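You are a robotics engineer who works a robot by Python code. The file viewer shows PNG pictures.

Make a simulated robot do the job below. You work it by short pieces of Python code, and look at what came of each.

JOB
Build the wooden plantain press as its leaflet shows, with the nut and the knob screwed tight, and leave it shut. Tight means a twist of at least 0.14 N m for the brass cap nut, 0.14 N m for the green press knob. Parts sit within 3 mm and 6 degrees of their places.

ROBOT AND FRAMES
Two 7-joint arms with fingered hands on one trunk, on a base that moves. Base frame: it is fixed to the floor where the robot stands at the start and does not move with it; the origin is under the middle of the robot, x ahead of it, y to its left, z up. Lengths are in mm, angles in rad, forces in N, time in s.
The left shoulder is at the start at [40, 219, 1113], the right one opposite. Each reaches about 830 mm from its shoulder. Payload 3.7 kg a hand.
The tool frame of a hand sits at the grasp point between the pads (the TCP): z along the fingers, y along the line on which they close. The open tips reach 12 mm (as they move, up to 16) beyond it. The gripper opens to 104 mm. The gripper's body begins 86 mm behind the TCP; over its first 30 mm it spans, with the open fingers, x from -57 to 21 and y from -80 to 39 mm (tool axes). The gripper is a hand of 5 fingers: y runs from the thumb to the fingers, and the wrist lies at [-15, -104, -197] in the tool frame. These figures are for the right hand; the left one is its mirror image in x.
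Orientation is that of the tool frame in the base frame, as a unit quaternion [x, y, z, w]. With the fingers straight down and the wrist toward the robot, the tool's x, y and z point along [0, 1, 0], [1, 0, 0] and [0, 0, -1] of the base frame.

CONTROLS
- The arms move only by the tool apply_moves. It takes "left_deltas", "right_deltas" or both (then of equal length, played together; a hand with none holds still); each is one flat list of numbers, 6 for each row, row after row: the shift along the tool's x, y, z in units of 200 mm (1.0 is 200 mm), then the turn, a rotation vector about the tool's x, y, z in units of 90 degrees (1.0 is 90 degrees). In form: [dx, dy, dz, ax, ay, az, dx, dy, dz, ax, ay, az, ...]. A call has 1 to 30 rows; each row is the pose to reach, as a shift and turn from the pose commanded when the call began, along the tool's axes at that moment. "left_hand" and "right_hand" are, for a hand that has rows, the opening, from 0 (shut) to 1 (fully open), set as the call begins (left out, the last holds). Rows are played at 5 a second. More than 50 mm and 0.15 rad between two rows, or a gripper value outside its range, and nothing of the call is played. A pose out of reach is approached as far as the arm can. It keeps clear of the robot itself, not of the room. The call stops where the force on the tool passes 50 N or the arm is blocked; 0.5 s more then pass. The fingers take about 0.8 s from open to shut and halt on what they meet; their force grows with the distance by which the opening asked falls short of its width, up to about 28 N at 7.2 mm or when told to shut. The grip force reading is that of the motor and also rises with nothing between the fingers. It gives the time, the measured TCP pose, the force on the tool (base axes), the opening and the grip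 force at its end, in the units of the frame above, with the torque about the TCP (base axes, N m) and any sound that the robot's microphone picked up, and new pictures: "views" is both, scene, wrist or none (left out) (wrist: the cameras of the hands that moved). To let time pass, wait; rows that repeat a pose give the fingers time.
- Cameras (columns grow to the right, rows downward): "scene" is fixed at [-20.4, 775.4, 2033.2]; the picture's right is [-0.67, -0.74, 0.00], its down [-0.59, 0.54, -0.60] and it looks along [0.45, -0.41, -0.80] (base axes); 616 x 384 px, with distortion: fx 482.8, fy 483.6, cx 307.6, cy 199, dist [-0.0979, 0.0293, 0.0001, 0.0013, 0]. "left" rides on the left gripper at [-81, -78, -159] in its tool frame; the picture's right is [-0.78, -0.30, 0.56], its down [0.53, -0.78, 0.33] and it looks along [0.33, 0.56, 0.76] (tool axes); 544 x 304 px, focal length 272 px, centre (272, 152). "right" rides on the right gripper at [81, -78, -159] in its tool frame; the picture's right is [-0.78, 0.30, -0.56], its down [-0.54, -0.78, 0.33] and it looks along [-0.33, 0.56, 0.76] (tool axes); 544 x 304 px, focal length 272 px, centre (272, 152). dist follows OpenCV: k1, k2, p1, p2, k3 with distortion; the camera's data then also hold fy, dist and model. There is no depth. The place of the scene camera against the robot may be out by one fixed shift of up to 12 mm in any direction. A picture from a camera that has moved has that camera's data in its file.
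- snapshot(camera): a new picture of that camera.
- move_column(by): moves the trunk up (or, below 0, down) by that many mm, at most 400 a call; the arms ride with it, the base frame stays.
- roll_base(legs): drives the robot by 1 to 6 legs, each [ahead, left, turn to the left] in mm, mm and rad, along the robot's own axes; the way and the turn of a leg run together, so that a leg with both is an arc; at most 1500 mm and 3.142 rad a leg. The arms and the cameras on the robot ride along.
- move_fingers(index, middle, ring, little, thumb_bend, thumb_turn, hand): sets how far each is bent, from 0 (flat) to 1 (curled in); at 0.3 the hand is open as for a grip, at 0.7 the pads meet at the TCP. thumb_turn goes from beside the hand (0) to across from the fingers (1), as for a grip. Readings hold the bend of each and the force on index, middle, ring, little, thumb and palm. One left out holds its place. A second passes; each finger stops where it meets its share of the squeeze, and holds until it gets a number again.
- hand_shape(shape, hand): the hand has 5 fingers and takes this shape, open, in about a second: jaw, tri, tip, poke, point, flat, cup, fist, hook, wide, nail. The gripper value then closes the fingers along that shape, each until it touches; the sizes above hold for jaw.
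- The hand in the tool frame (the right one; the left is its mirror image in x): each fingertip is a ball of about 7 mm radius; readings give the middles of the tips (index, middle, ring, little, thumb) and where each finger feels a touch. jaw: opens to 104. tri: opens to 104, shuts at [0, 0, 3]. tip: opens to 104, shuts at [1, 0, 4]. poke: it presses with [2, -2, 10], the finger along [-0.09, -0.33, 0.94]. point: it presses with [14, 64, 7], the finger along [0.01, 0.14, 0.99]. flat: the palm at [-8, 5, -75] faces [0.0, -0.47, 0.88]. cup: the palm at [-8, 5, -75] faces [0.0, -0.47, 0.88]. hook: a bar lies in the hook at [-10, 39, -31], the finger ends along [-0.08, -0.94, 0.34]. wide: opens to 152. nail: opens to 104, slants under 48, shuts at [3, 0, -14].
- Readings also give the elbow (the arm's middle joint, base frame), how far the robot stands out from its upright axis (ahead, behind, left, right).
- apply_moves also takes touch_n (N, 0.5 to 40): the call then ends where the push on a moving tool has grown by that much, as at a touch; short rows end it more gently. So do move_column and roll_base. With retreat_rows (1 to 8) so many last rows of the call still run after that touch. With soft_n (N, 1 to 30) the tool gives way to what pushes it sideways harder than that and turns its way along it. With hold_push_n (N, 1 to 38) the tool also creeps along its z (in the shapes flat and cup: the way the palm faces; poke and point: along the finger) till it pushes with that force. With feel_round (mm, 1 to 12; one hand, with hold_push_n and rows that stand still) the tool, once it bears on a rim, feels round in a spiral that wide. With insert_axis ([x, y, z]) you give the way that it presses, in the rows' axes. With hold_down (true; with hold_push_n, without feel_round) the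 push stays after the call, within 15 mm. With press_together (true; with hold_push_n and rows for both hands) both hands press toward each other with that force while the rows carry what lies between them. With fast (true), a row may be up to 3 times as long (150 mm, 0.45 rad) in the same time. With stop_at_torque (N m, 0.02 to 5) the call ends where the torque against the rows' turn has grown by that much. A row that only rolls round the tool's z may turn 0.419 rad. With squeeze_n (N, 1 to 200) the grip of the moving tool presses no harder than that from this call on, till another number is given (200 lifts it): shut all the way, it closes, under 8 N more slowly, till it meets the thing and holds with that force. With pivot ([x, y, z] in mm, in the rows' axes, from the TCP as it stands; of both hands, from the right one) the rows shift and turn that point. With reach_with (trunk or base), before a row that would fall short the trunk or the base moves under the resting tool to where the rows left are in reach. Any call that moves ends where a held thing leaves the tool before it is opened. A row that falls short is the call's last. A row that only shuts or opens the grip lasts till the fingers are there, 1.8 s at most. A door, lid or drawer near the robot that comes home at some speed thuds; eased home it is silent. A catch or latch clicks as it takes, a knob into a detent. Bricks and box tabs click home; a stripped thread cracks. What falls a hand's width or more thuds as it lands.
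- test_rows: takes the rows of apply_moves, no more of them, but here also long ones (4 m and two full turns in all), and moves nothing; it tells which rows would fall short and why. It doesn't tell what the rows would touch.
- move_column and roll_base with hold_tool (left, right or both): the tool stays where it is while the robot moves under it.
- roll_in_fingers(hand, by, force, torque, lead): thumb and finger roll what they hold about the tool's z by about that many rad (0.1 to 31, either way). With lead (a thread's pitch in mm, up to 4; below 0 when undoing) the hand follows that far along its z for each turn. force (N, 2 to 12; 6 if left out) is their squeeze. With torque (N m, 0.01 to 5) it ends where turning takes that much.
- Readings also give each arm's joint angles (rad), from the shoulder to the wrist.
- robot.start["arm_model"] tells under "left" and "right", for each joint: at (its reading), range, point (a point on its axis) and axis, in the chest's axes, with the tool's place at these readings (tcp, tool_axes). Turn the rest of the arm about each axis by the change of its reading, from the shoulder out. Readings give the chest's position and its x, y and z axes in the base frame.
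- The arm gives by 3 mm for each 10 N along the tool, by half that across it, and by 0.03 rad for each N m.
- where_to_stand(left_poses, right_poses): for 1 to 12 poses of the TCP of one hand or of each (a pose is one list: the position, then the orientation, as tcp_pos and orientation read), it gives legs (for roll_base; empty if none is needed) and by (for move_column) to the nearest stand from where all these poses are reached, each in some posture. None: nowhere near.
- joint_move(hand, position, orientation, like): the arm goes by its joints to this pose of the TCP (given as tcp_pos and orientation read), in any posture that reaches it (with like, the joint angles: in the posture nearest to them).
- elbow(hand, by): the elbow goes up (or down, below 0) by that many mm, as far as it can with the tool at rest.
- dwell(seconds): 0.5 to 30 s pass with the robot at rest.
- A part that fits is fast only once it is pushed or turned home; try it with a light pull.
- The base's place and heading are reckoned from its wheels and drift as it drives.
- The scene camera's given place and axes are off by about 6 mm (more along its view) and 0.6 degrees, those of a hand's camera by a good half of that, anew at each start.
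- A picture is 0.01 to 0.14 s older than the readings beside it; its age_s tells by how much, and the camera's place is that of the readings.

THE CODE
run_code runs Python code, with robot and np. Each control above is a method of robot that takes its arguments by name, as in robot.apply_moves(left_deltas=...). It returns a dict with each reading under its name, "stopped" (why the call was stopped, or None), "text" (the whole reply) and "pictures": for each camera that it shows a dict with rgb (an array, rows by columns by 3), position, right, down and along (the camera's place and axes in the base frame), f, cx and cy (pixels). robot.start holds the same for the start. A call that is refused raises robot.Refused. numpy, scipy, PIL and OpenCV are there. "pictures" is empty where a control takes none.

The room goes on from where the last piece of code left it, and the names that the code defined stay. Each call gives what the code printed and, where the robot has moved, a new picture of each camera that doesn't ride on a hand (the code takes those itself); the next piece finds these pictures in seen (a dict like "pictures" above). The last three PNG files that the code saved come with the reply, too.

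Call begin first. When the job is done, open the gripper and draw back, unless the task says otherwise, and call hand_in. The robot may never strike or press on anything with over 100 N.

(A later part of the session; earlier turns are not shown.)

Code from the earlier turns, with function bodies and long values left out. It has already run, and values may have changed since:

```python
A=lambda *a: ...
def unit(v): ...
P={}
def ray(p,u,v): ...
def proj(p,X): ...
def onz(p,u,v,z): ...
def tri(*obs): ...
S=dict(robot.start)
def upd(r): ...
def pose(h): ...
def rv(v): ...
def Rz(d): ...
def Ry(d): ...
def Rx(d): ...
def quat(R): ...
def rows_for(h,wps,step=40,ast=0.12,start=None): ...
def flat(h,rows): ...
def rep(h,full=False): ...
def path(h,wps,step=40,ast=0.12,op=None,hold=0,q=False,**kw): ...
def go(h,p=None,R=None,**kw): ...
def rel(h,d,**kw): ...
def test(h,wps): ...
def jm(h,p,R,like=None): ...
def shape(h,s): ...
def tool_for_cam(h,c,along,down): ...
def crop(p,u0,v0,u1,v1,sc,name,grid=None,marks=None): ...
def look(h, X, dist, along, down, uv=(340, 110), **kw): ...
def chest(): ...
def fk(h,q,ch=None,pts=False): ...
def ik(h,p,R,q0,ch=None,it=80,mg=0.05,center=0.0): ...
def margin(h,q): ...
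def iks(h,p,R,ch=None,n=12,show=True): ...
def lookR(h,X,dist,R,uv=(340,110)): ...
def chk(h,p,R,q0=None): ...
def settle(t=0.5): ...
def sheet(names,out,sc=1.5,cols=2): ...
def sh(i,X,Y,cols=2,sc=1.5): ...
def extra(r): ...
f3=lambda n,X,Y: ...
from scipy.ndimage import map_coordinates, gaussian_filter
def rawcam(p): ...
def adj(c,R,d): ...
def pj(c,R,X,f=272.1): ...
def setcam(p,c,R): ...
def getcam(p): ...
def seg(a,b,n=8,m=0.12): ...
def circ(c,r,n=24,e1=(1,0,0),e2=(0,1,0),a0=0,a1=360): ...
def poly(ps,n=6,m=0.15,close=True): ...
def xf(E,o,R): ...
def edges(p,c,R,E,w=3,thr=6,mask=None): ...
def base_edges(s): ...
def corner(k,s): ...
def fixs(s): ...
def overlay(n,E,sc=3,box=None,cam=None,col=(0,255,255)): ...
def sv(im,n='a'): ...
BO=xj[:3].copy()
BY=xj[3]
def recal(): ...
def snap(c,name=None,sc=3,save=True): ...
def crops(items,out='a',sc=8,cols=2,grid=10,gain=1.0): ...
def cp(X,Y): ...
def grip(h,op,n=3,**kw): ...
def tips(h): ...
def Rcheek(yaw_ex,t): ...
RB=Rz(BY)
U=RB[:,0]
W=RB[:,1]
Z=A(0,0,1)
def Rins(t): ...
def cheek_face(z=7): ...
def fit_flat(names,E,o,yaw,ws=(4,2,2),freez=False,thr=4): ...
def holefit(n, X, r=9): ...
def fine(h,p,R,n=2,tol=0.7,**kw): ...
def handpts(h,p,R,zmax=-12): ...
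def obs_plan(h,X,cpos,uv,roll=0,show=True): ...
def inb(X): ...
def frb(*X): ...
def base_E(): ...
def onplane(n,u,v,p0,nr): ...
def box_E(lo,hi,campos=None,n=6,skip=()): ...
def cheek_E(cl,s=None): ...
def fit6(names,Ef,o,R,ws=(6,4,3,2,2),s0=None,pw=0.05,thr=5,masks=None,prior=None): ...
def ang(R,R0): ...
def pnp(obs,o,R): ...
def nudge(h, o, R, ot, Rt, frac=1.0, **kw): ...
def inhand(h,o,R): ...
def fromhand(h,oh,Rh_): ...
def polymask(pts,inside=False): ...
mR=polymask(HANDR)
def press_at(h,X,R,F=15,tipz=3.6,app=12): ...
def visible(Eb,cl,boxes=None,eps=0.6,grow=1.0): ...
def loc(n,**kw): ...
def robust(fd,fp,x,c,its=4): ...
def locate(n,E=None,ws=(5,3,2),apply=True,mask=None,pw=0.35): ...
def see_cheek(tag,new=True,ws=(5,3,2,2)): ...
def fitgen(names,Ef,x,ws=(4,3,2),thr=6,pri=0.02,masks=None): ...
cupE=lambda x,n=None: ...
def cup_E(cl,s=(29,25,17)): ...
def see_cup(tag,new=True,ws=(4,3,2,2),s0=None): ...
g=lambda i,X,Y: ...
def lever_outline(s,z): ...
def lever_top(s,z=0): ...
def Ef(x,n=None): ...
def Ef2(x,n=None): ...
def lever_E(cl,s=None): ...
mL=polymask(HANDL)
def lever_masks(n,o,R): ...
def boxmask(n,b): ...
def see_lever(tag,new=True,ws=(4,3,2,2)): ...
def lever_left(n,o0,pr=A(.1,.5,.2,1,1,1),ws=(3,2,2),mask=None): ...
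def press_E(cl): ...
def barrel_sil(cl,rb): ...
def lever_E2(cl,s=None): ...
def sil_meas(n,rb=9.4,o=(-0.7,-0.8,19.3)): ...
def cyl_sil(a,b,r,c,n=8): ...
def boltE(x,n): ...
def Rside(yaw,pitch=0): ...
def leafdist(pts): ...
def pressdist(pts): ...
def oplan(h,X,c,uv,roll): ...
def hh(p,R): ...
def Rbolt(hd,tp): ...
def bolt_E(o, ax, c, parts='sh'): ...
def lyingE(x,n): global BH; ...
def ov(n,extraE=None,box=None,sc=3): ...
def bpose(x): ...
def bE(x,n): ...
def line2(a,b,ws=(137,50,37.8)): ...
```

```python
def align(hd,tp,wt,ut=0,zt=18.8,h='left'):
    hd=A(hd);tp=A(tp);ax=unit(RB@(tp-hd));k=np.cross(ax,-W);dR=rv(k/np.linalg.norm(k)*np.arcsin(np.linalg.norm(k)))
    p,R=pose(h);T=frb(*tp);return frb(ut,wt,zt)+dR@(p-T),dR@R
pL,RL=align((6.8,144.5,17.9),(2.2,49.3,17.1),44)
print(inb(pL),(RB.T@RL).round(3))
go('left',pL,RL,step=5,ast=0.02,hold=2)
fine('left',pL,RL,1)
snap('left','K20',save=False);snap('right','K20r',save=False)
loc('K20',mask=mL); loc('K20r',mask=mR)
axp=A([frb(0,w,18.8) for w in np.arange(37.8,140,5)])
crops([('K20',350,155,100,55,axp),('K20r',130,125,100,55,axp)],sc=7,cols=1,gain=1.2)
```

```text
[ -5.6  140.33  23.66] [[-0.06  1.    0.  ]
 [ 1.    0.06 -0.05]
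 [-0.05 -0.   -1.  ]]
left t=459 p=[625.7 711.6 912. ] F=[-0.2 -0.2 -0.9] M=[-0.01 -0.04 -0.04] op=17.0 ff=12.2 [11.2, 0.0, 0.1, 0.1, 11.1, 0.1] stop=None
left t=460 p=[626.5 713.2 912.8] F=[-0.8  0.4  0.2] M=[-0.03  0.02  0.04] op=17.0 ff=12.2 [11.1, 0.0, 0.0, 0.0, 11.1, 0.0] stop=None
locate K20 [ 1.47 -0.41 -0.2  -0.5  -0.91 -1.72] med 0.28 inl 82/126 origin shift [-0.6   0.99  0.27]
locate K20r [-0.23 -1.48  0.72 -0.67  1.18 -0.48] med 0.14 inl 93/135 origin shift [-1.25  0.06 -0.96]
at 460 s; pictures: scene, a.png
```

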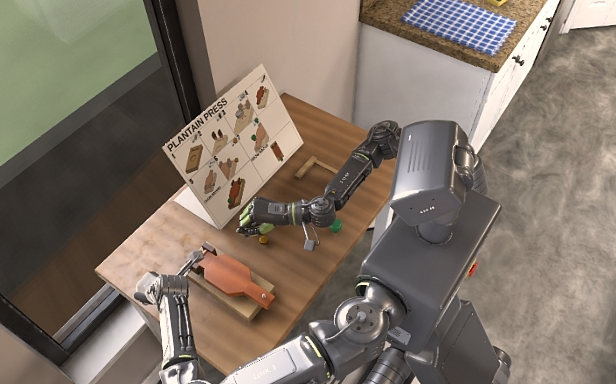

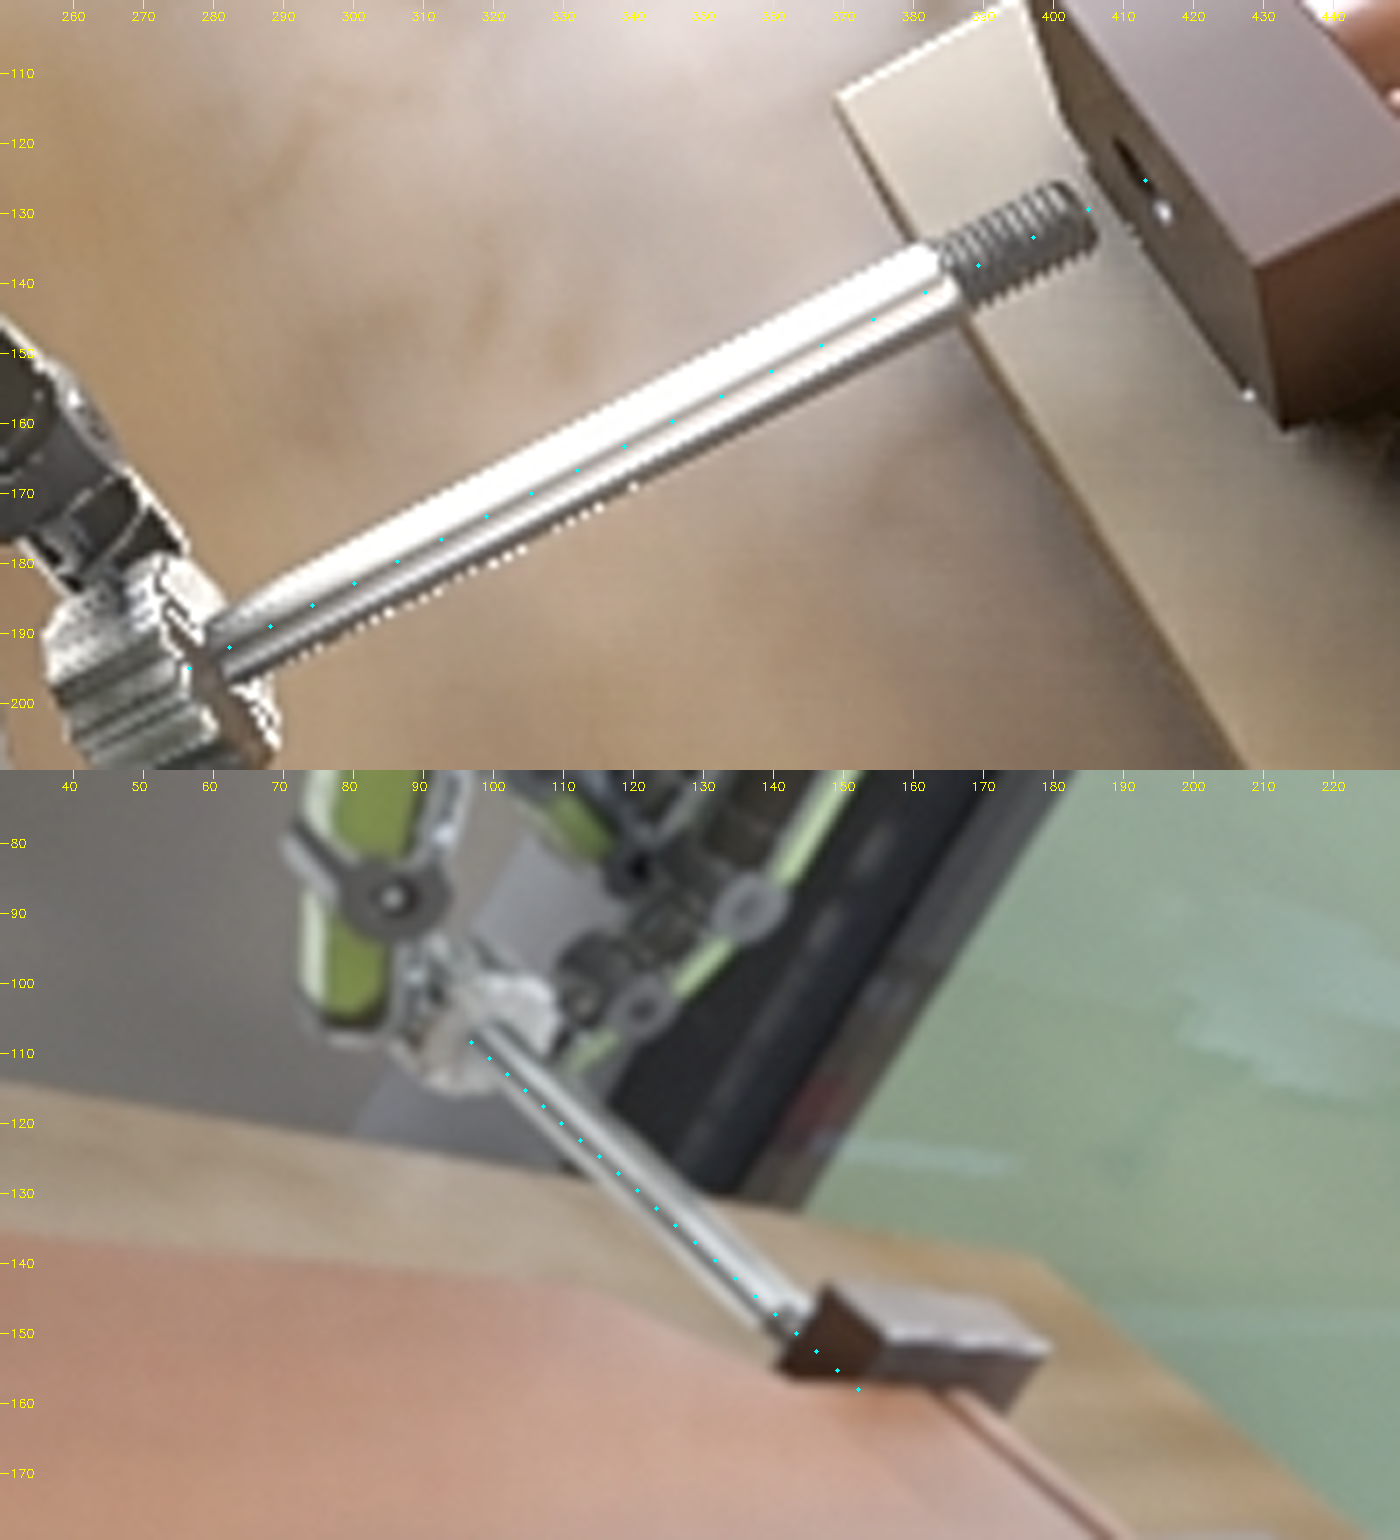

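```python
def edge_lines(n,a,b,half=8,N=12):
    # mean profile across a->b in two halves
    a=A(a,dtype=float) if False else np.array(a,float);b=np.array(b,float);t=unit(b-a);nn=A(-t[1],t[0]);s=np.arange(-half,half+.01,0.5);out=[]
    im=P[n]['rgb'].astype(float)
    for f0,f1 in ((0.05,0.35),(0.35,0.65),(0.65,0.95)):
        pr=0
        for f in np.linspace(f0,f1,N):
            Q=(a+(b-a)*f)[None]+s[:,None]*nn
            pr=pr+np.stack([map_coordinates(im[...,c],[Q[:,1],Q[:,0]],order=1) for c in range(3)],-1)/N
        out.append(pr)
    return s,out
ab=pj(*getcam('K20r'),A([frb(0,125,18.8),frb(0,60,18.8)]));print(ab)
s,o_=edge_lines('K20r',*ab,half=7)
for i in range(len(s)): print(s[i],*[o[i].round() for o in o_])
hole=A([frb(4.4*np.cos(a),-37.8,18.8+4.4*np.sin(a)) for a in np.linspace(0,6.28,13)])
hole2=A([frb(4.4*np.cos(a),37.8,18.8+4.4*np.sin(a)) for a in np.linspace(0,6.28,13)])
crops([('K20r',200,200,25,20,hole),('K20',408,127,25,20,hole2),('K20r',103,110,25,20,axp),('K20r',135,143,25,20,axp)],sc=16,cols=2,gain=1.4,grid=5)
```

```text
[[103.4  114.28]
 [139.02 146.16]]
-7.0 [65. 68. 67.] [35. 36. 37.] [136. 123. 107.]
-6.5 [71. 74. 73.] [44. 46. 46.] [143. 131. 115.]
-6.0 [80. 83. 82.] [62. 64. 64.] [151. 140. 126.]
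-5.5 [90. 94. 93.] [84. 87. 86.] [159. 150. 138.]
-5.0 [ 99. 104. 103.] [105. 108. 107.] [167. 160. 151.]
-4.5 [109. 114. 113.] [119. 123. 122.] [170. 166. 160.]
-4.0 [125. 129. 129.] [130. 134. 133.] [170. 169. 165.]
-3.5 [145. 149. 149.] [140. 144. 143.] [170. 171. 170.]
-3.0 [165. 170. 170.] [154. 158. 157.] [175. 178. 179.]
-2.5 [176. 181. 182.] [167. 171. 170.] [186. 190. 192.]
-2.0 [175. 180. 180.] [175. 178. 178.] [196. 201. 204.]
-1.5 [162. 166. 167.] [170. 173. 173.] [199. 204. 207.]
-1.0 [139. 143. 142.] [155. 157. 156.] [193. 198. 200.]
-0.5 [121. 124. 124.] [135. 137. 135.] [172. 176. 178.]
0.0 [115. 118. 117.] [122. 123. 121.] [146. 149. 150.]
0.5 [129. 131. 130.] [122. 123. 121.] [124. 126. 127.]
1.0 [145. 147. 146.] [134. 134. 131.] [123. 124. 124.]
1.5 [154. 156. 155.] [150. 148. 145.] [138. 138. 136.]
2.0 [145. 147. 146.] [159. 156. 151.] [159. 158. 154.]
2.5 [127. 128. 128.] [161. 157. 149.] [173. 169. 164.]
3.0 [106. 107. 107.] [157. 150. 140.] [176. 170. 162.]
3.5 [92. 93. 92.] [153. 143. 131.] [171. 163. 152.]
4.0 [88. 87. 86.] [151. 140. 125.] [163. 152. 138.]
4.5 [90. 89. 87.] [153. 139. 123.] [158. 145. 128.]
5.0 [96. 94. 92.] [154. 139. 121.] [155. 141. 122.]
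5.5 [101.  98.  95.] [154. 138. 119.] [156. 141. 120.]
6.0 [106. 103.  99.] [154. 138. 118.] [157. 141. 120.]
6.5 [109. 104. 100.] [155. 139. 119.] [158. 142. 121.]
7.0 [112. 107. 101.] [156. 140. 120.] [159. 143. 122.]
at 460 s; pictures: a.png
```

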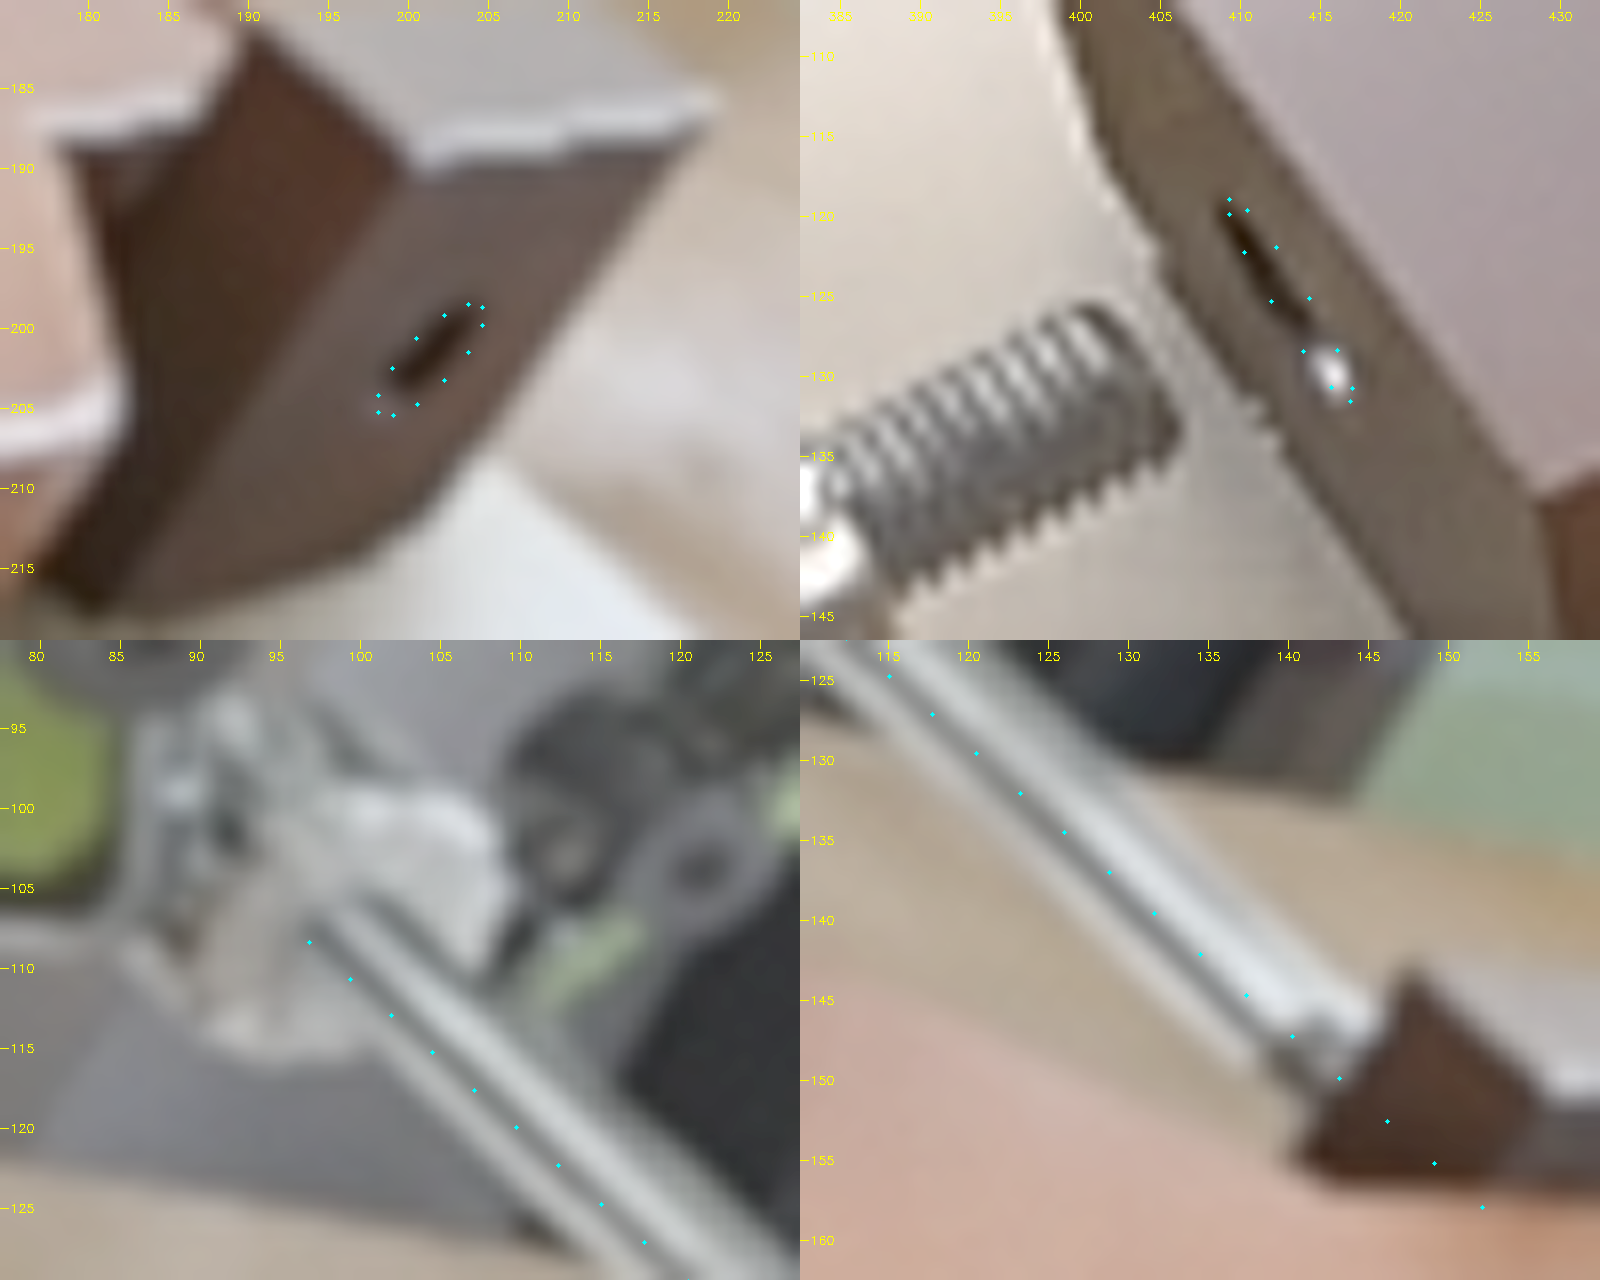

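```python
p0=pose('left')[0]
rel('left',-W*3-Z*0.6,step=1,hold=1)
r=rel('left',-W*9,step=0.5,touch_n=2.5)
print(inb(pose('left')[0])-inb(p0), RB.T@A(S['left_contact_force']))
snap('left','K21',save=False);snap('right','K21r',save=False)
loc('K21',mask=mL); loc('K21r',mask=mR)
crops([('K21',350,155,100,55,axp),('K21r',130,125,100,55,axp)],sc=7,cols=1,gain=1.2)
```

```text
left t=461 p=[627.3 709.4 912.2] F=[-0.1 -1.  -0.9] M=[-0.01  0.04  0.01] op=17.0 ff=11.6 [11.1, 0.0, 0.0, 0.0, 11.1, 0.0] stop=None
left t=465 p=[629.1 701.1 912.4] F=[-0.6  0.1 -1.1] M=[-0.01  0.   -0.09] op=17.8 ff=11.4 [11.4, 0.0, 0.0, 0.0, 11.9, 0.0] stop=None
[ -0.08 -12.38  -0.4 ] [-0.56  0.23 -1.1 ]
locate K21 [ 1.93 -1.06 -0.31 -0.35 -1.93 -1.8 ] med 0.29 inl 84/133 origin shift [-1.32  1.18  0.15]
locate K21r [-0.27 -1.52  0.78 -0.67  1.17 -0.48] med 0.11 inl 93/134 origin shift [-1.28 -0.01 -0.95]
at 465 s; pictures: scene, a.png
```

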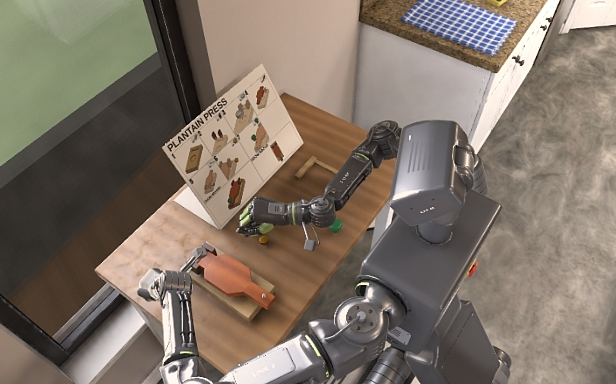

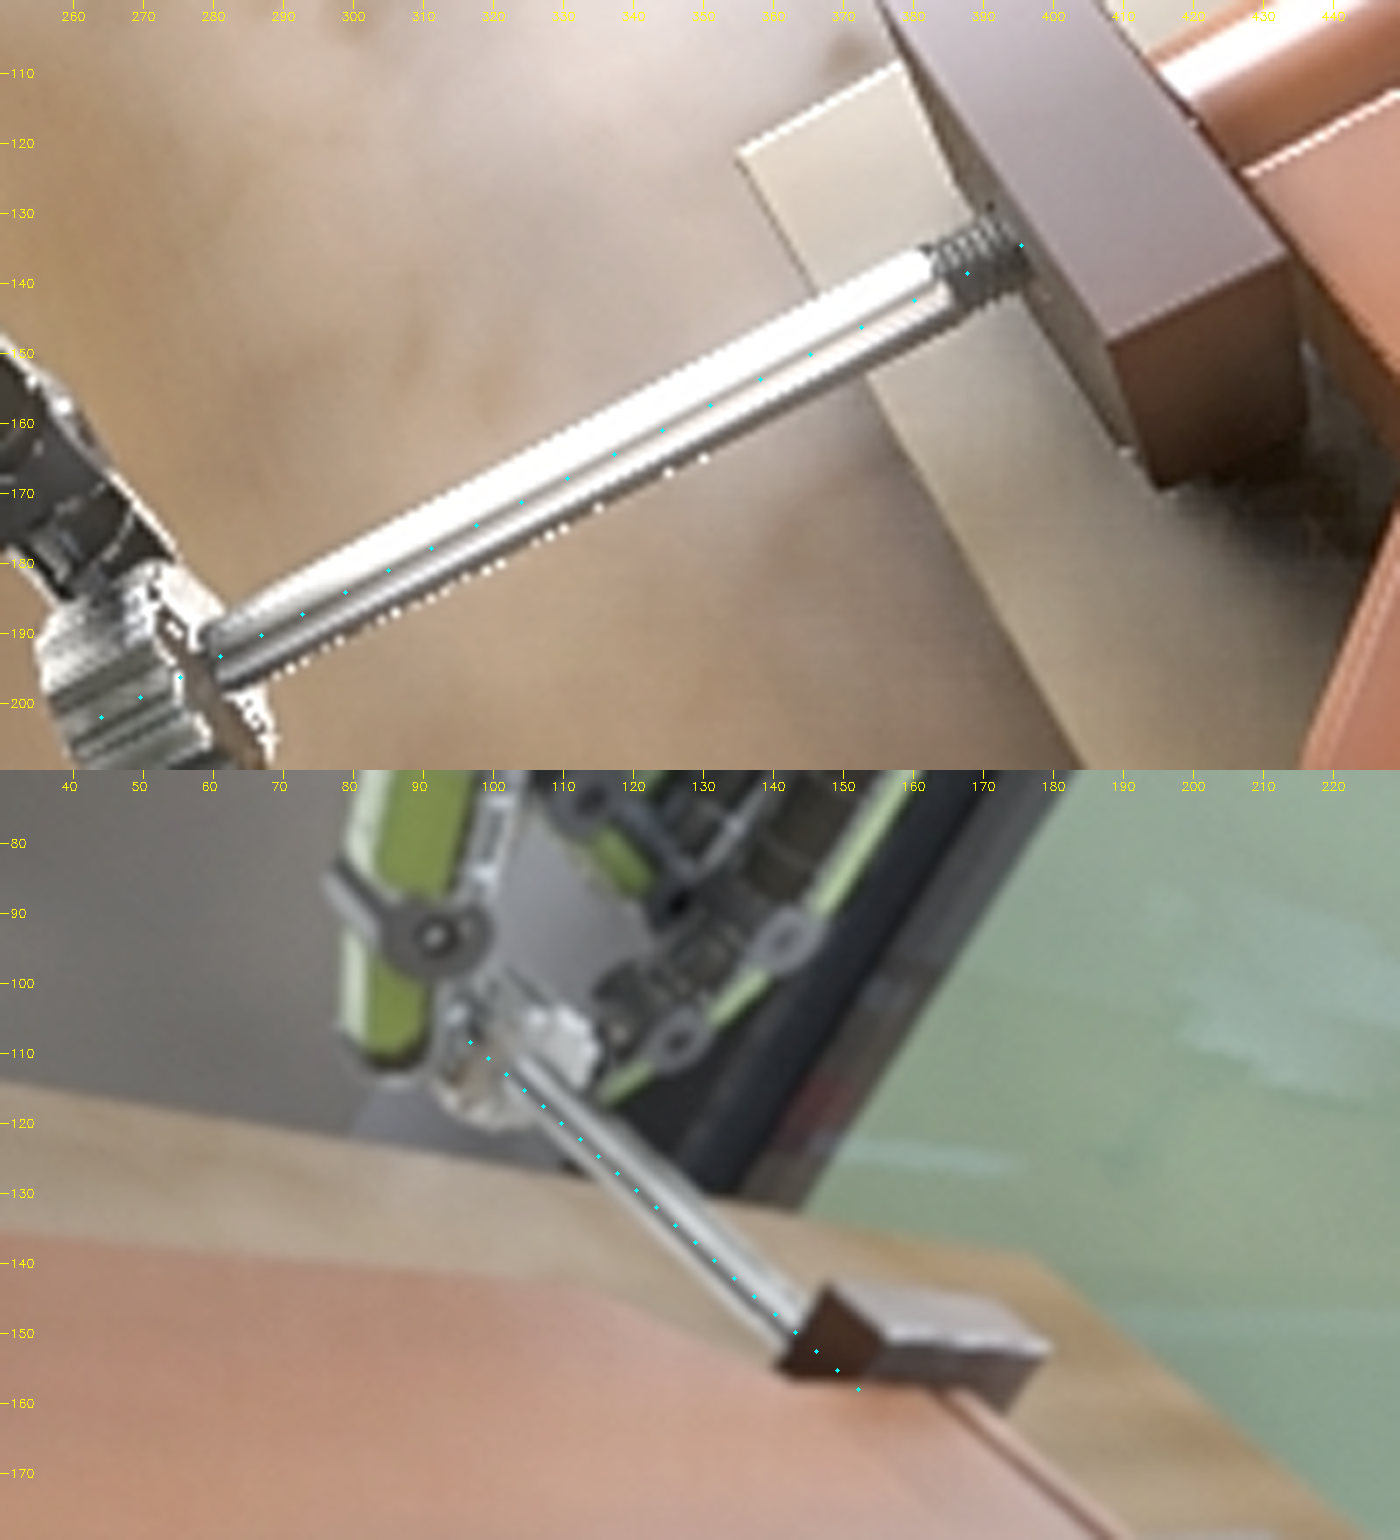

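```python
r=rel('left',-W*15,step=0.5,touch_n=3)
print(inb(pose('left')[0])-inb(p0), RB.T@A(S['left_contact_force']))
if not r['stopped']:
    r=rel('left',-W*15,step=1,touch_n=3)
    print(inb(pose('left')[0])-inb(p0), RB.T@A(S['left_contact_force']))
snap('left','K22',save=False);snap('right','K22r',save=False)
loc('K22',mask=mL); loc('K22r',mask=mR)
crops([('K22',350,155,100,55,axp),('K22r',150,145,100,55,axp)],sc=7,cols=1,gain=1.2)
```

```text
left t=472 p=[631.9 686.1 910.3] F=[ 0.2  0.2 -0.4] M=[ 0.   -0.01 -0.02] op=17.3 ff=12.1 [11.5, 0.0, 0.0, 0.1, 11.5, 0.0] stop=None
[ -0.6  -27.63  -2.5 ] [ 0.24  0.15 -0.4 ]
left t=476 p=[635.2 672.2 911.7] F=[ 0.2  0.7 -1.1] M=[ 0.02 -0.01  0.05] op=17.3 ff=12.0 [11.5, 0.0, 0.0, 0.0, 11.4, 0.0] stop=None
[ -0.39 -41.91  -1.1 ] [ 0.35  0.64 -1.1 ]
locate K22 [ 1.25 -0.44  1.11  1.49 -0.48 -1.98] med 0.30 inl 106/151 origin shift [-1.96  1.28  0.71]
locate K22r [-0.28 -1.5   0.94 -0.61  1.22 -0.53] med 0.11 inl 94/134 origin shift [-1.47 -0.04 -0.97]
at 476 s; pictures: scene, a.png
```

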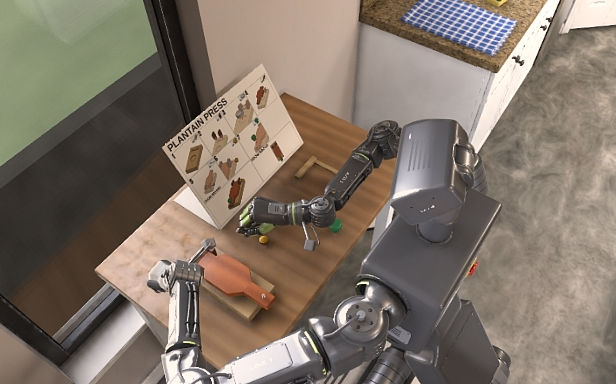

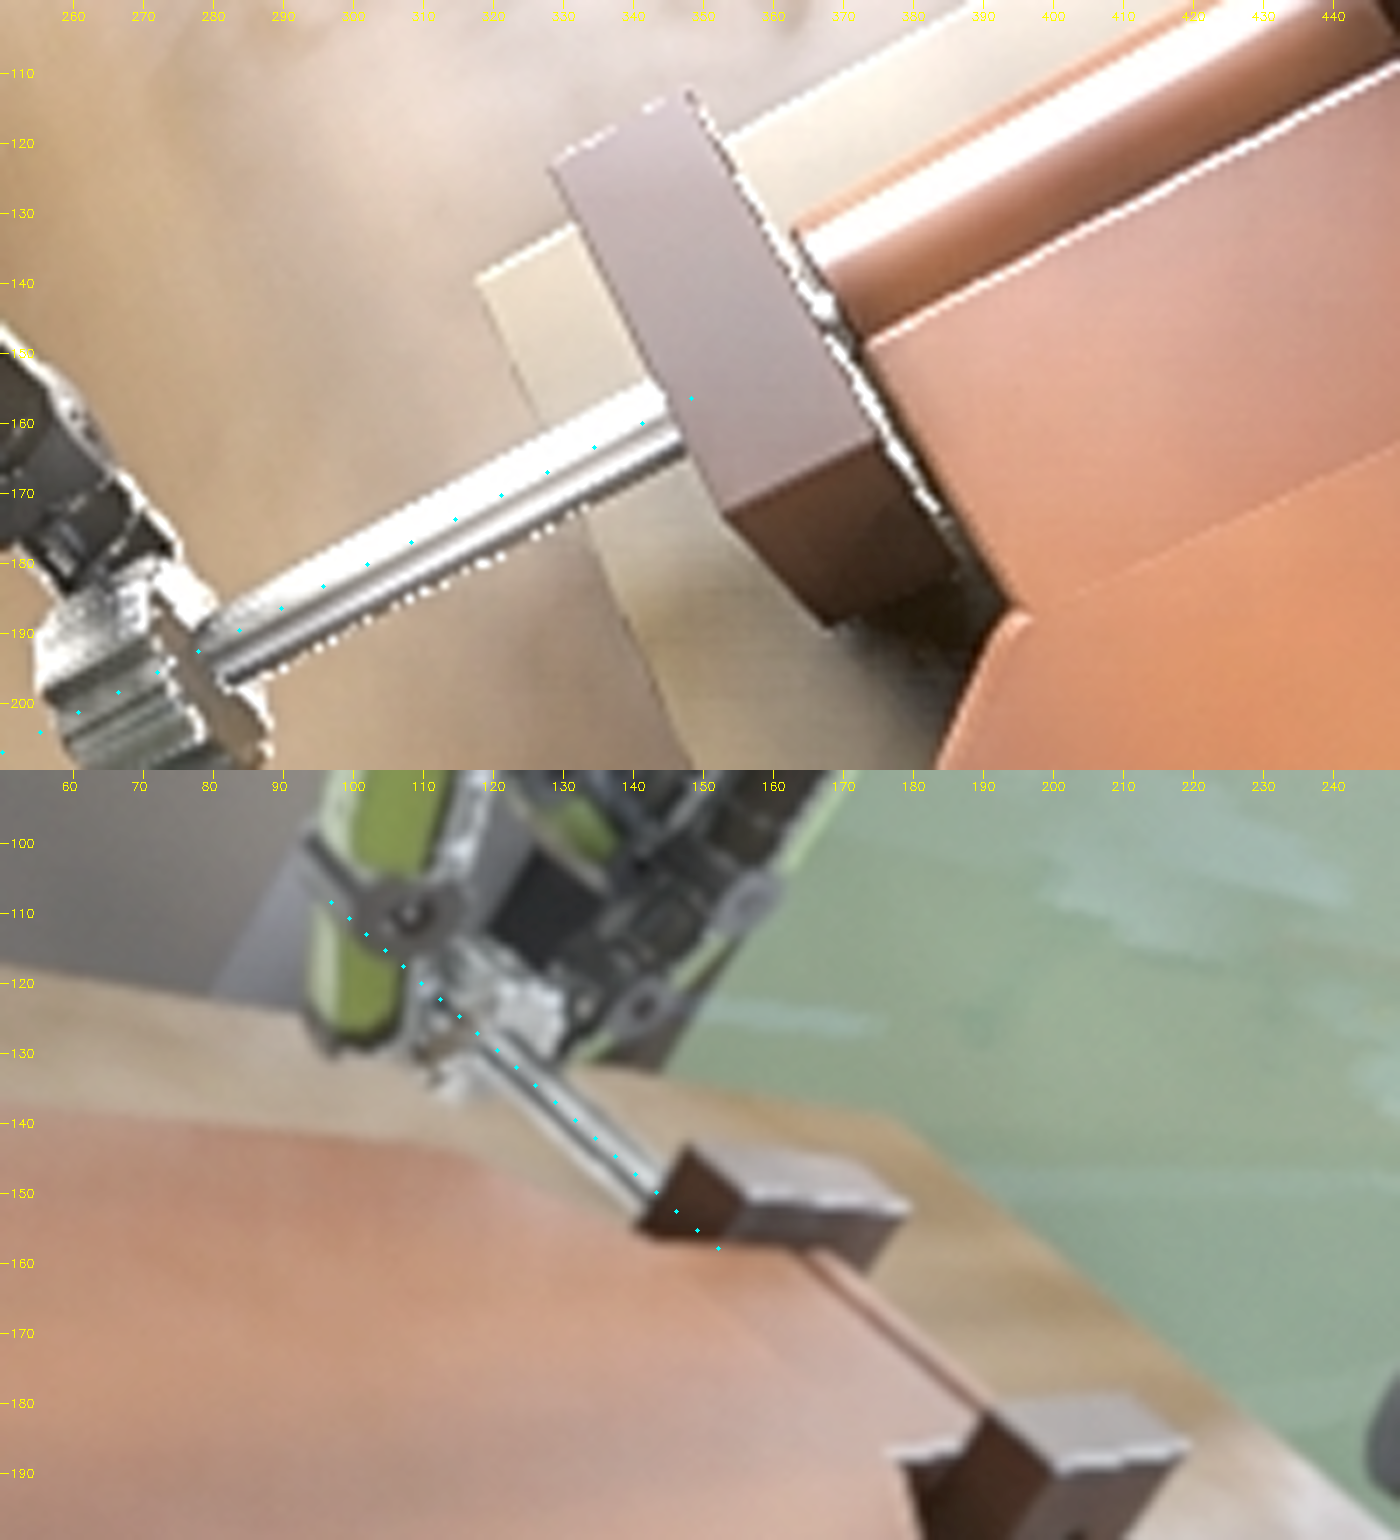

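```python
r=rel('left',-W*22+Z*0.3+U*0.4,step=1,touch_n=3)
print(inb(pose('left')[0])-inb(p0), RB.T@A(S['left_contact_force']))
if not r['stopped']:
    r=rel('left',-W*14,step=0.5,touch_n=3)
    print(inb(pose('left')[0])-inb(p0), RB.T@A(S['left_contact_force']))
snap('left','K23',save=False);snap('right','K23r',save=False)
loc('K23',mask=mL); loc('K23r',mask=mR)
crops([('K23',330,165,100,55,axp),('K23r',160,165,100,55,axp)],sc=7,cols=1,gain=1.2)
```

```text
left t=481 p=[639.8 651.2 910.3] F=[-0.4 -0.2 -0.8] M=[0.   0.02 0.01] op=17.2 ff=11.7 [11.1, 0.0, 0.0, 0.0, 10.9, 0.0] stop=None
[ -0.45 -63.41  -2.5 ] [-0.43 -0.11 -0.8 ]
   >> stopped in row 26 (left hand): the force on the tool changed by as much as was asked; the commanded pose now lies on the row's line, as far along as the tool got
left t=486 p=[642.5 639.6 911.8] F=[ 1.7  2.2 -0.3] M=[-0.01 -0.01  0.03] op=19.5 ff=11.9 [12.6, 0.0, 0.1, 0.1, 10.4, 0.0] stop=stopped in row 26 (left hand): the force on the tool changed by as much as was asked; the commanded pose now lies on the row's line, as far along as the tool got
[ -0.33 -75.32  -1.  ] [ 2.14  1.78 -0.3 ]
locate K23 [ 1.11 -0.24  1.18  2.16  1.14 -1.29] med 0.21 inl 101/149 origin shift [-1.56  2.11  1.03]
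locate K23r [-0.27 -1.39  0.93 -0.61  1.11 -0.25] med 0.14 inl 94/134 origin shift [-1.39 -0.13 -0.9 ]
at 486 s; pictures: scene, a.png
```

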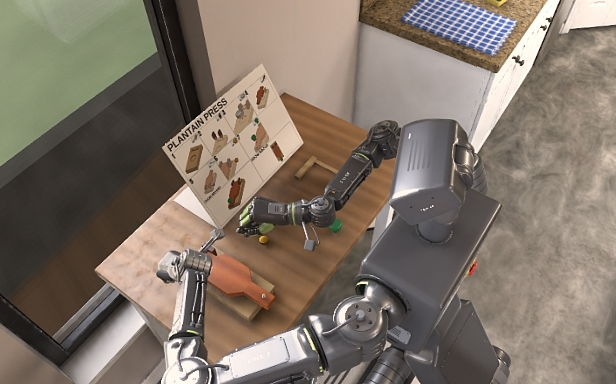

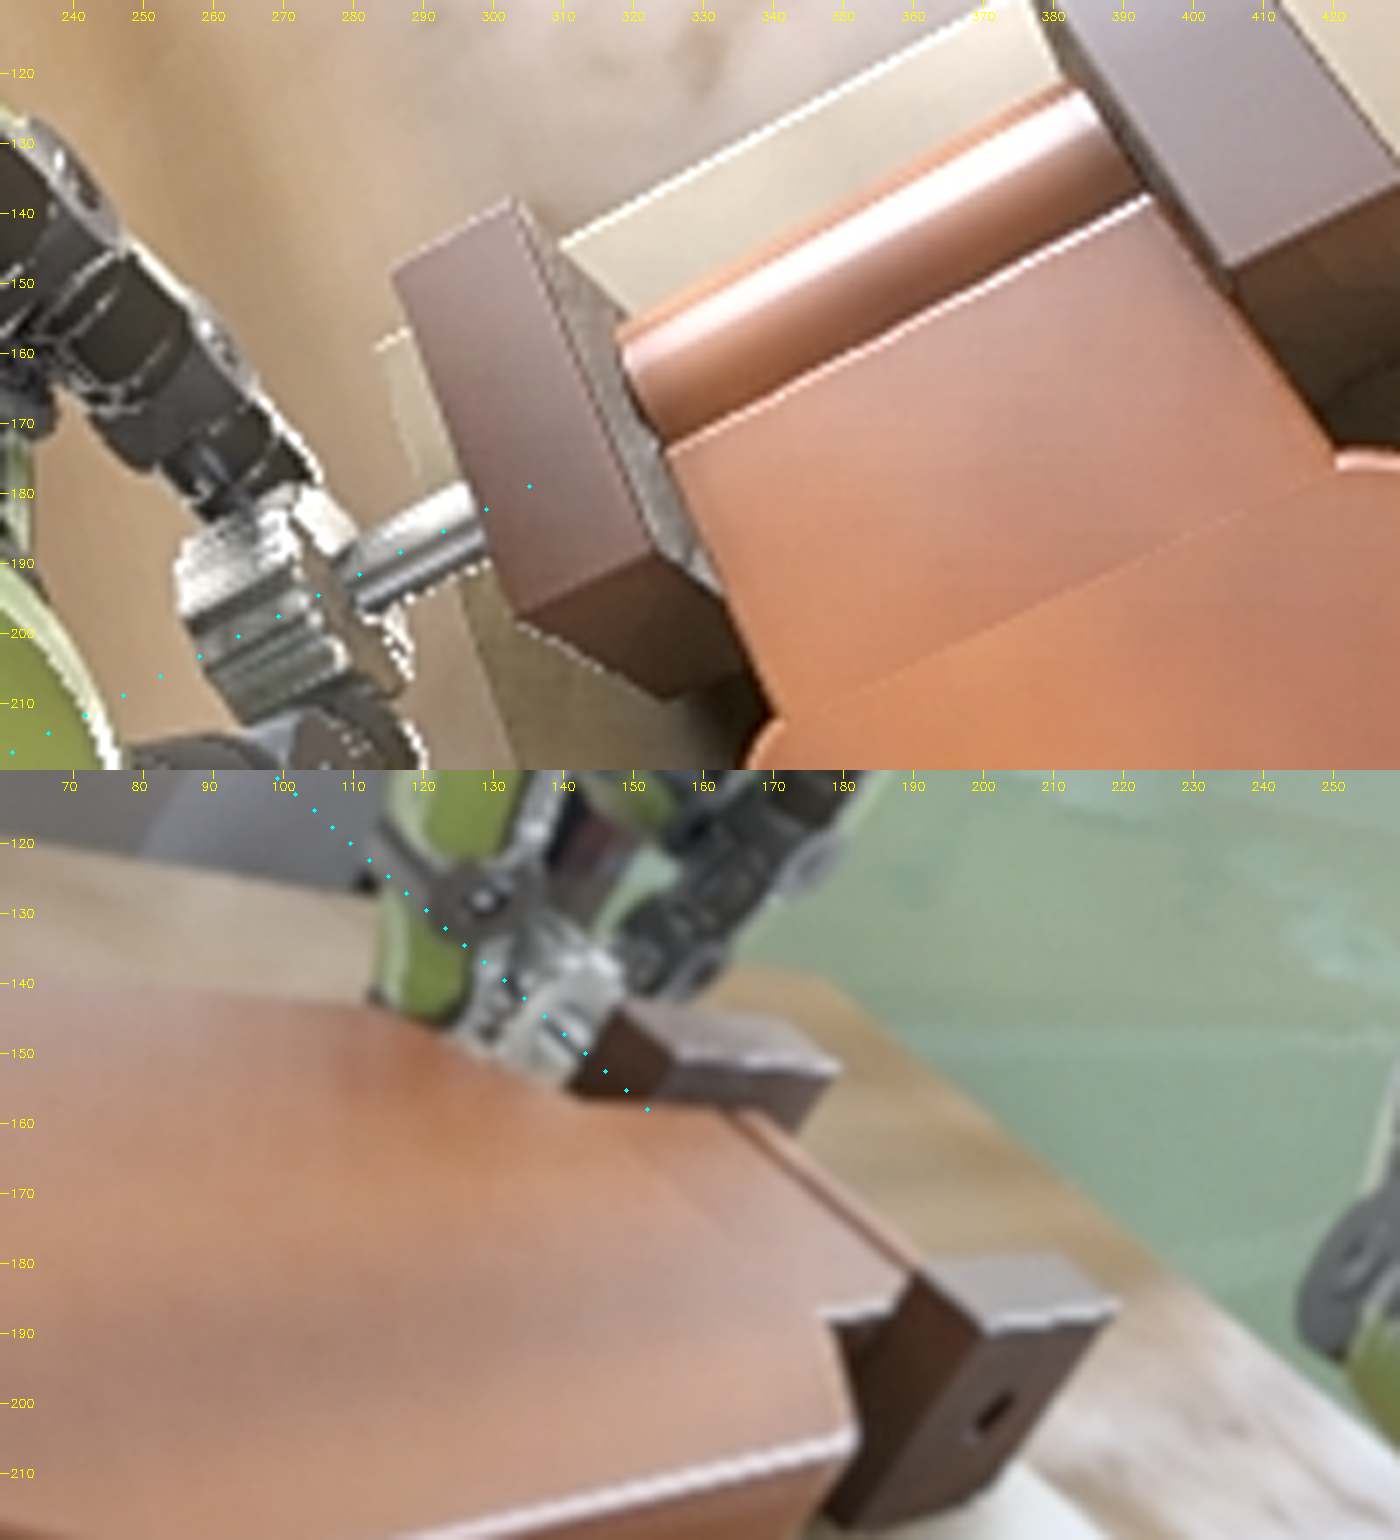

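```python
rel('left',U*0.7,hold=3);print(RB.T@A(S['left_contact_force']))
r=rel('left',-W*13,step=0.5,touch_n=4)
print(inb(pose('left')[0])-inb(p0), RB.T@A(S['left_contact_force']))
snap('left','K24',save=False);snap('right','K24r',save=False)
loc('K24',mask=mL); loc('K24r',mask=mR)
crops([('K24',330,165,100,55,axp),('K24r',160,165,100,55,axp)],sc=7,cols=1,gain=1.2)
```

```text
left t=487 p=[642.7 639.9 911.3] F=[ 0.9  0.3 -0.3] M=[-0.01  0.03 -0.01] op=19.8 ff=11.9 [12.2, 0.0, 0.1, 0.0, 11.4, 0.0] stop=None
[ 0.94  0.1  -0.3 ]
left t=493 p=[646.1 629.6 911.1] F=[-0.1  2.4 -0.7] M=[ 0.03  0.02 -0.01] op=17.3 ff=12.2 [11.8, 0.0, 0.0, 0.0, 10.8, 0.1] stop=None
[  1.01 -85.86  -1.7 ] [ 0.42  2.36 -0.7 ]
locate K24 [-3.   -0.97 -1.49 -3.35 -0.66 -4.68] med 0.37 inl 45/68 origin shift [ 0.25 -2.33 -2.7 ]
locate K24r [-2.18 -1.31  3.27  3.38 -2.73 -2.01] med 0.28 inl 96/134 origin shift [-1.13 -6.37 -0.23]
at 493 s; pictures: scene, a.png
```

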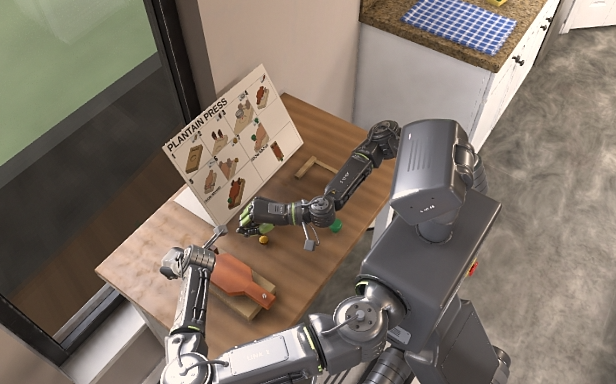

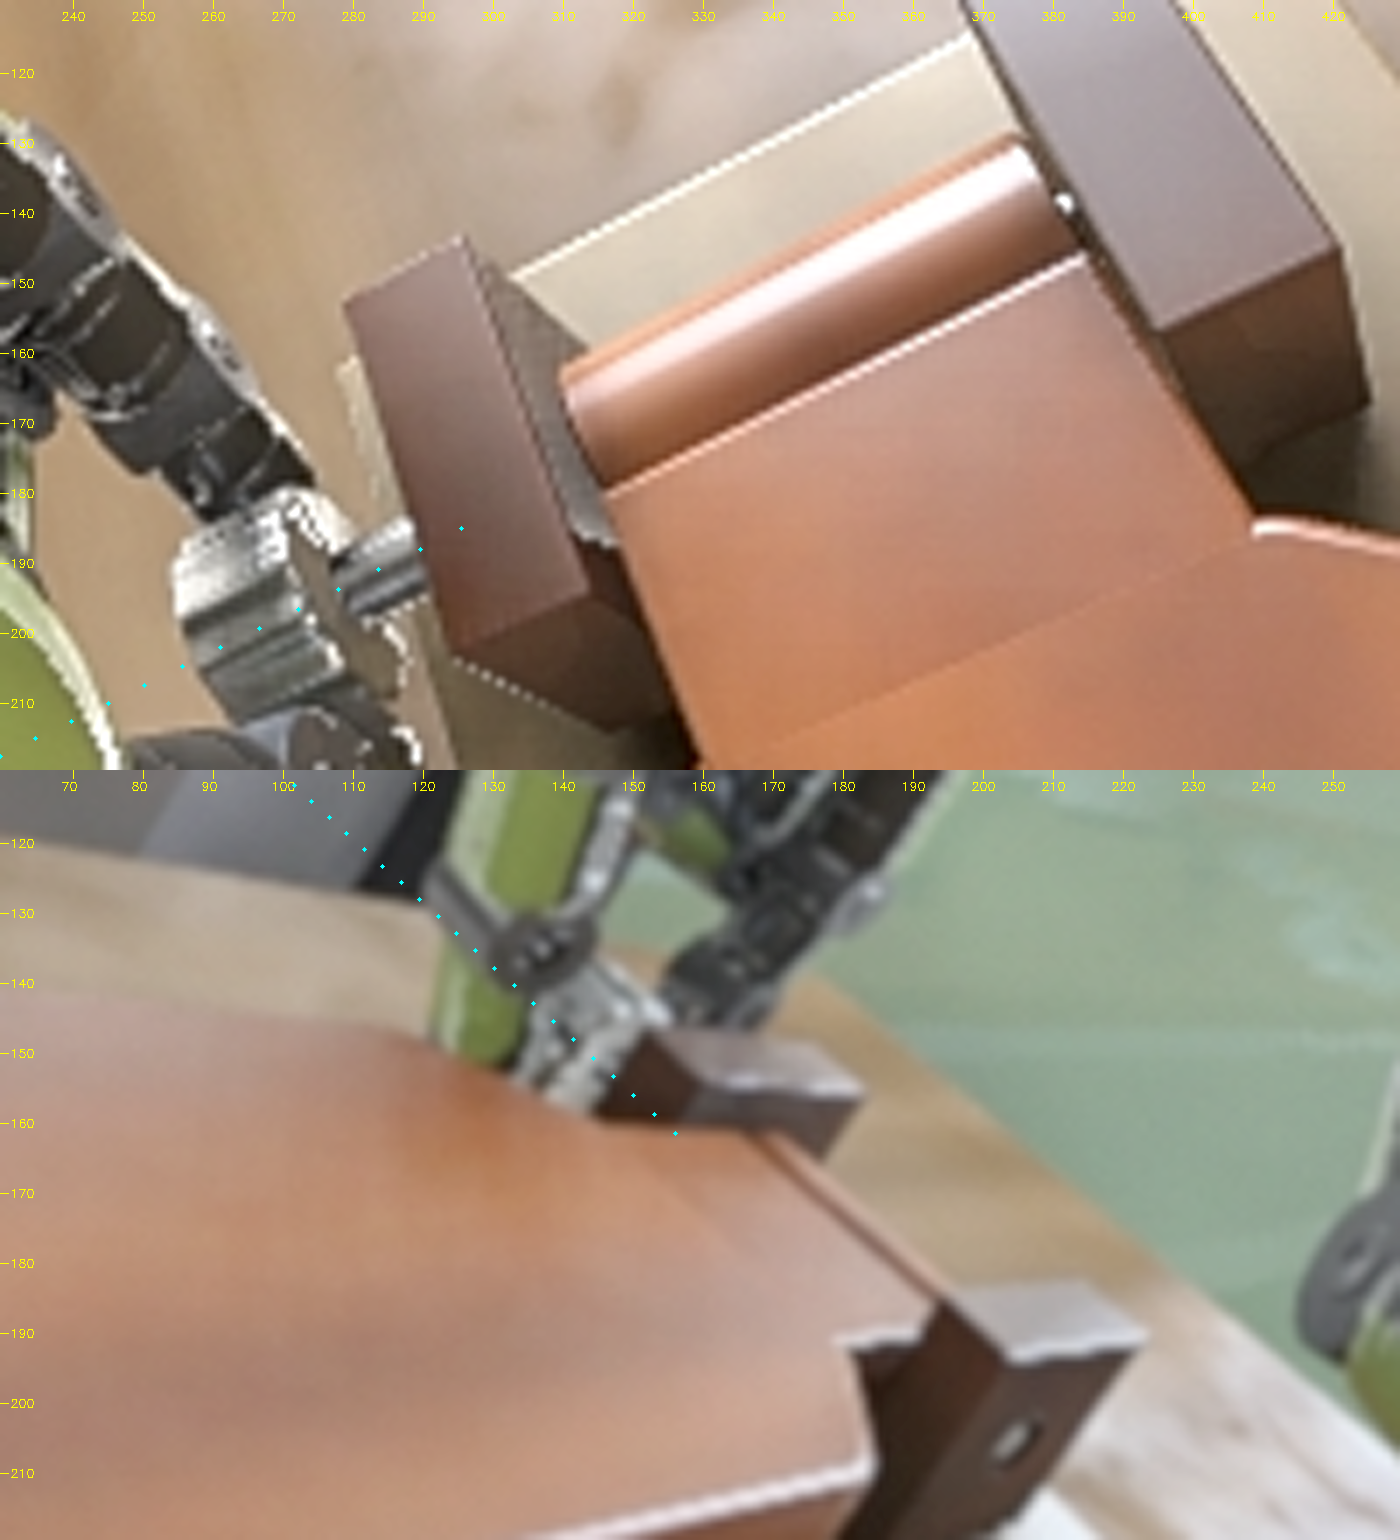

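```python
import copy
BO0=BO.copy();BY0=BY
def setpress(o,yaw):
    global BO,BY,RB,U,W
    BO=A(o).copy();BY=float(yaw);RB=Rz(BY);U=RB[:,0].copy();W=RB[:,1].copy()
def fitpress(names,masks=None,x0=(0,0,0),ws=(6,4,3,2),apply=True,dz=False):
    Es={n:press_E(inb(getcam(n)[0])) for n in names}
    def Ef(x,n): return xf(Es[n],BO+RB@A(x[0],x[1],x[3] if dz else 0),RB@Rz(x[2]/3))
    x=fitgen(names,Ef,A(list(x0)+([0] if dz else []))*1.0,ws=ws,masks=masks)
    if apply: setpress(BO+RB@A(x[0],x[1],x[3] if dz else 0),BY+x[2]/3)
    print('press',BO,BY);return x
setcam(P['K24r'],*getcam('K23r'))
fitpress(['K24r'],{'K24r':mR},(0,-6,-6))
loc('K24',mask=mL)
sv(ov('K24r'),'a');sv(ov('K24'),'b')
```

```text
fitgen [-0.74 -6.35 -4.02] med 0.19 inl 103/134
press [663.01 570.2  889.34] 11.17760253203554
locate K24 [ 0.64  0.3   1.04  1.36  0.19 -1.64] med 0.25 inl 91/142 origin shift [-1.09  0.74  0.91]
at 493 s; pictures: a.png, b.png
```

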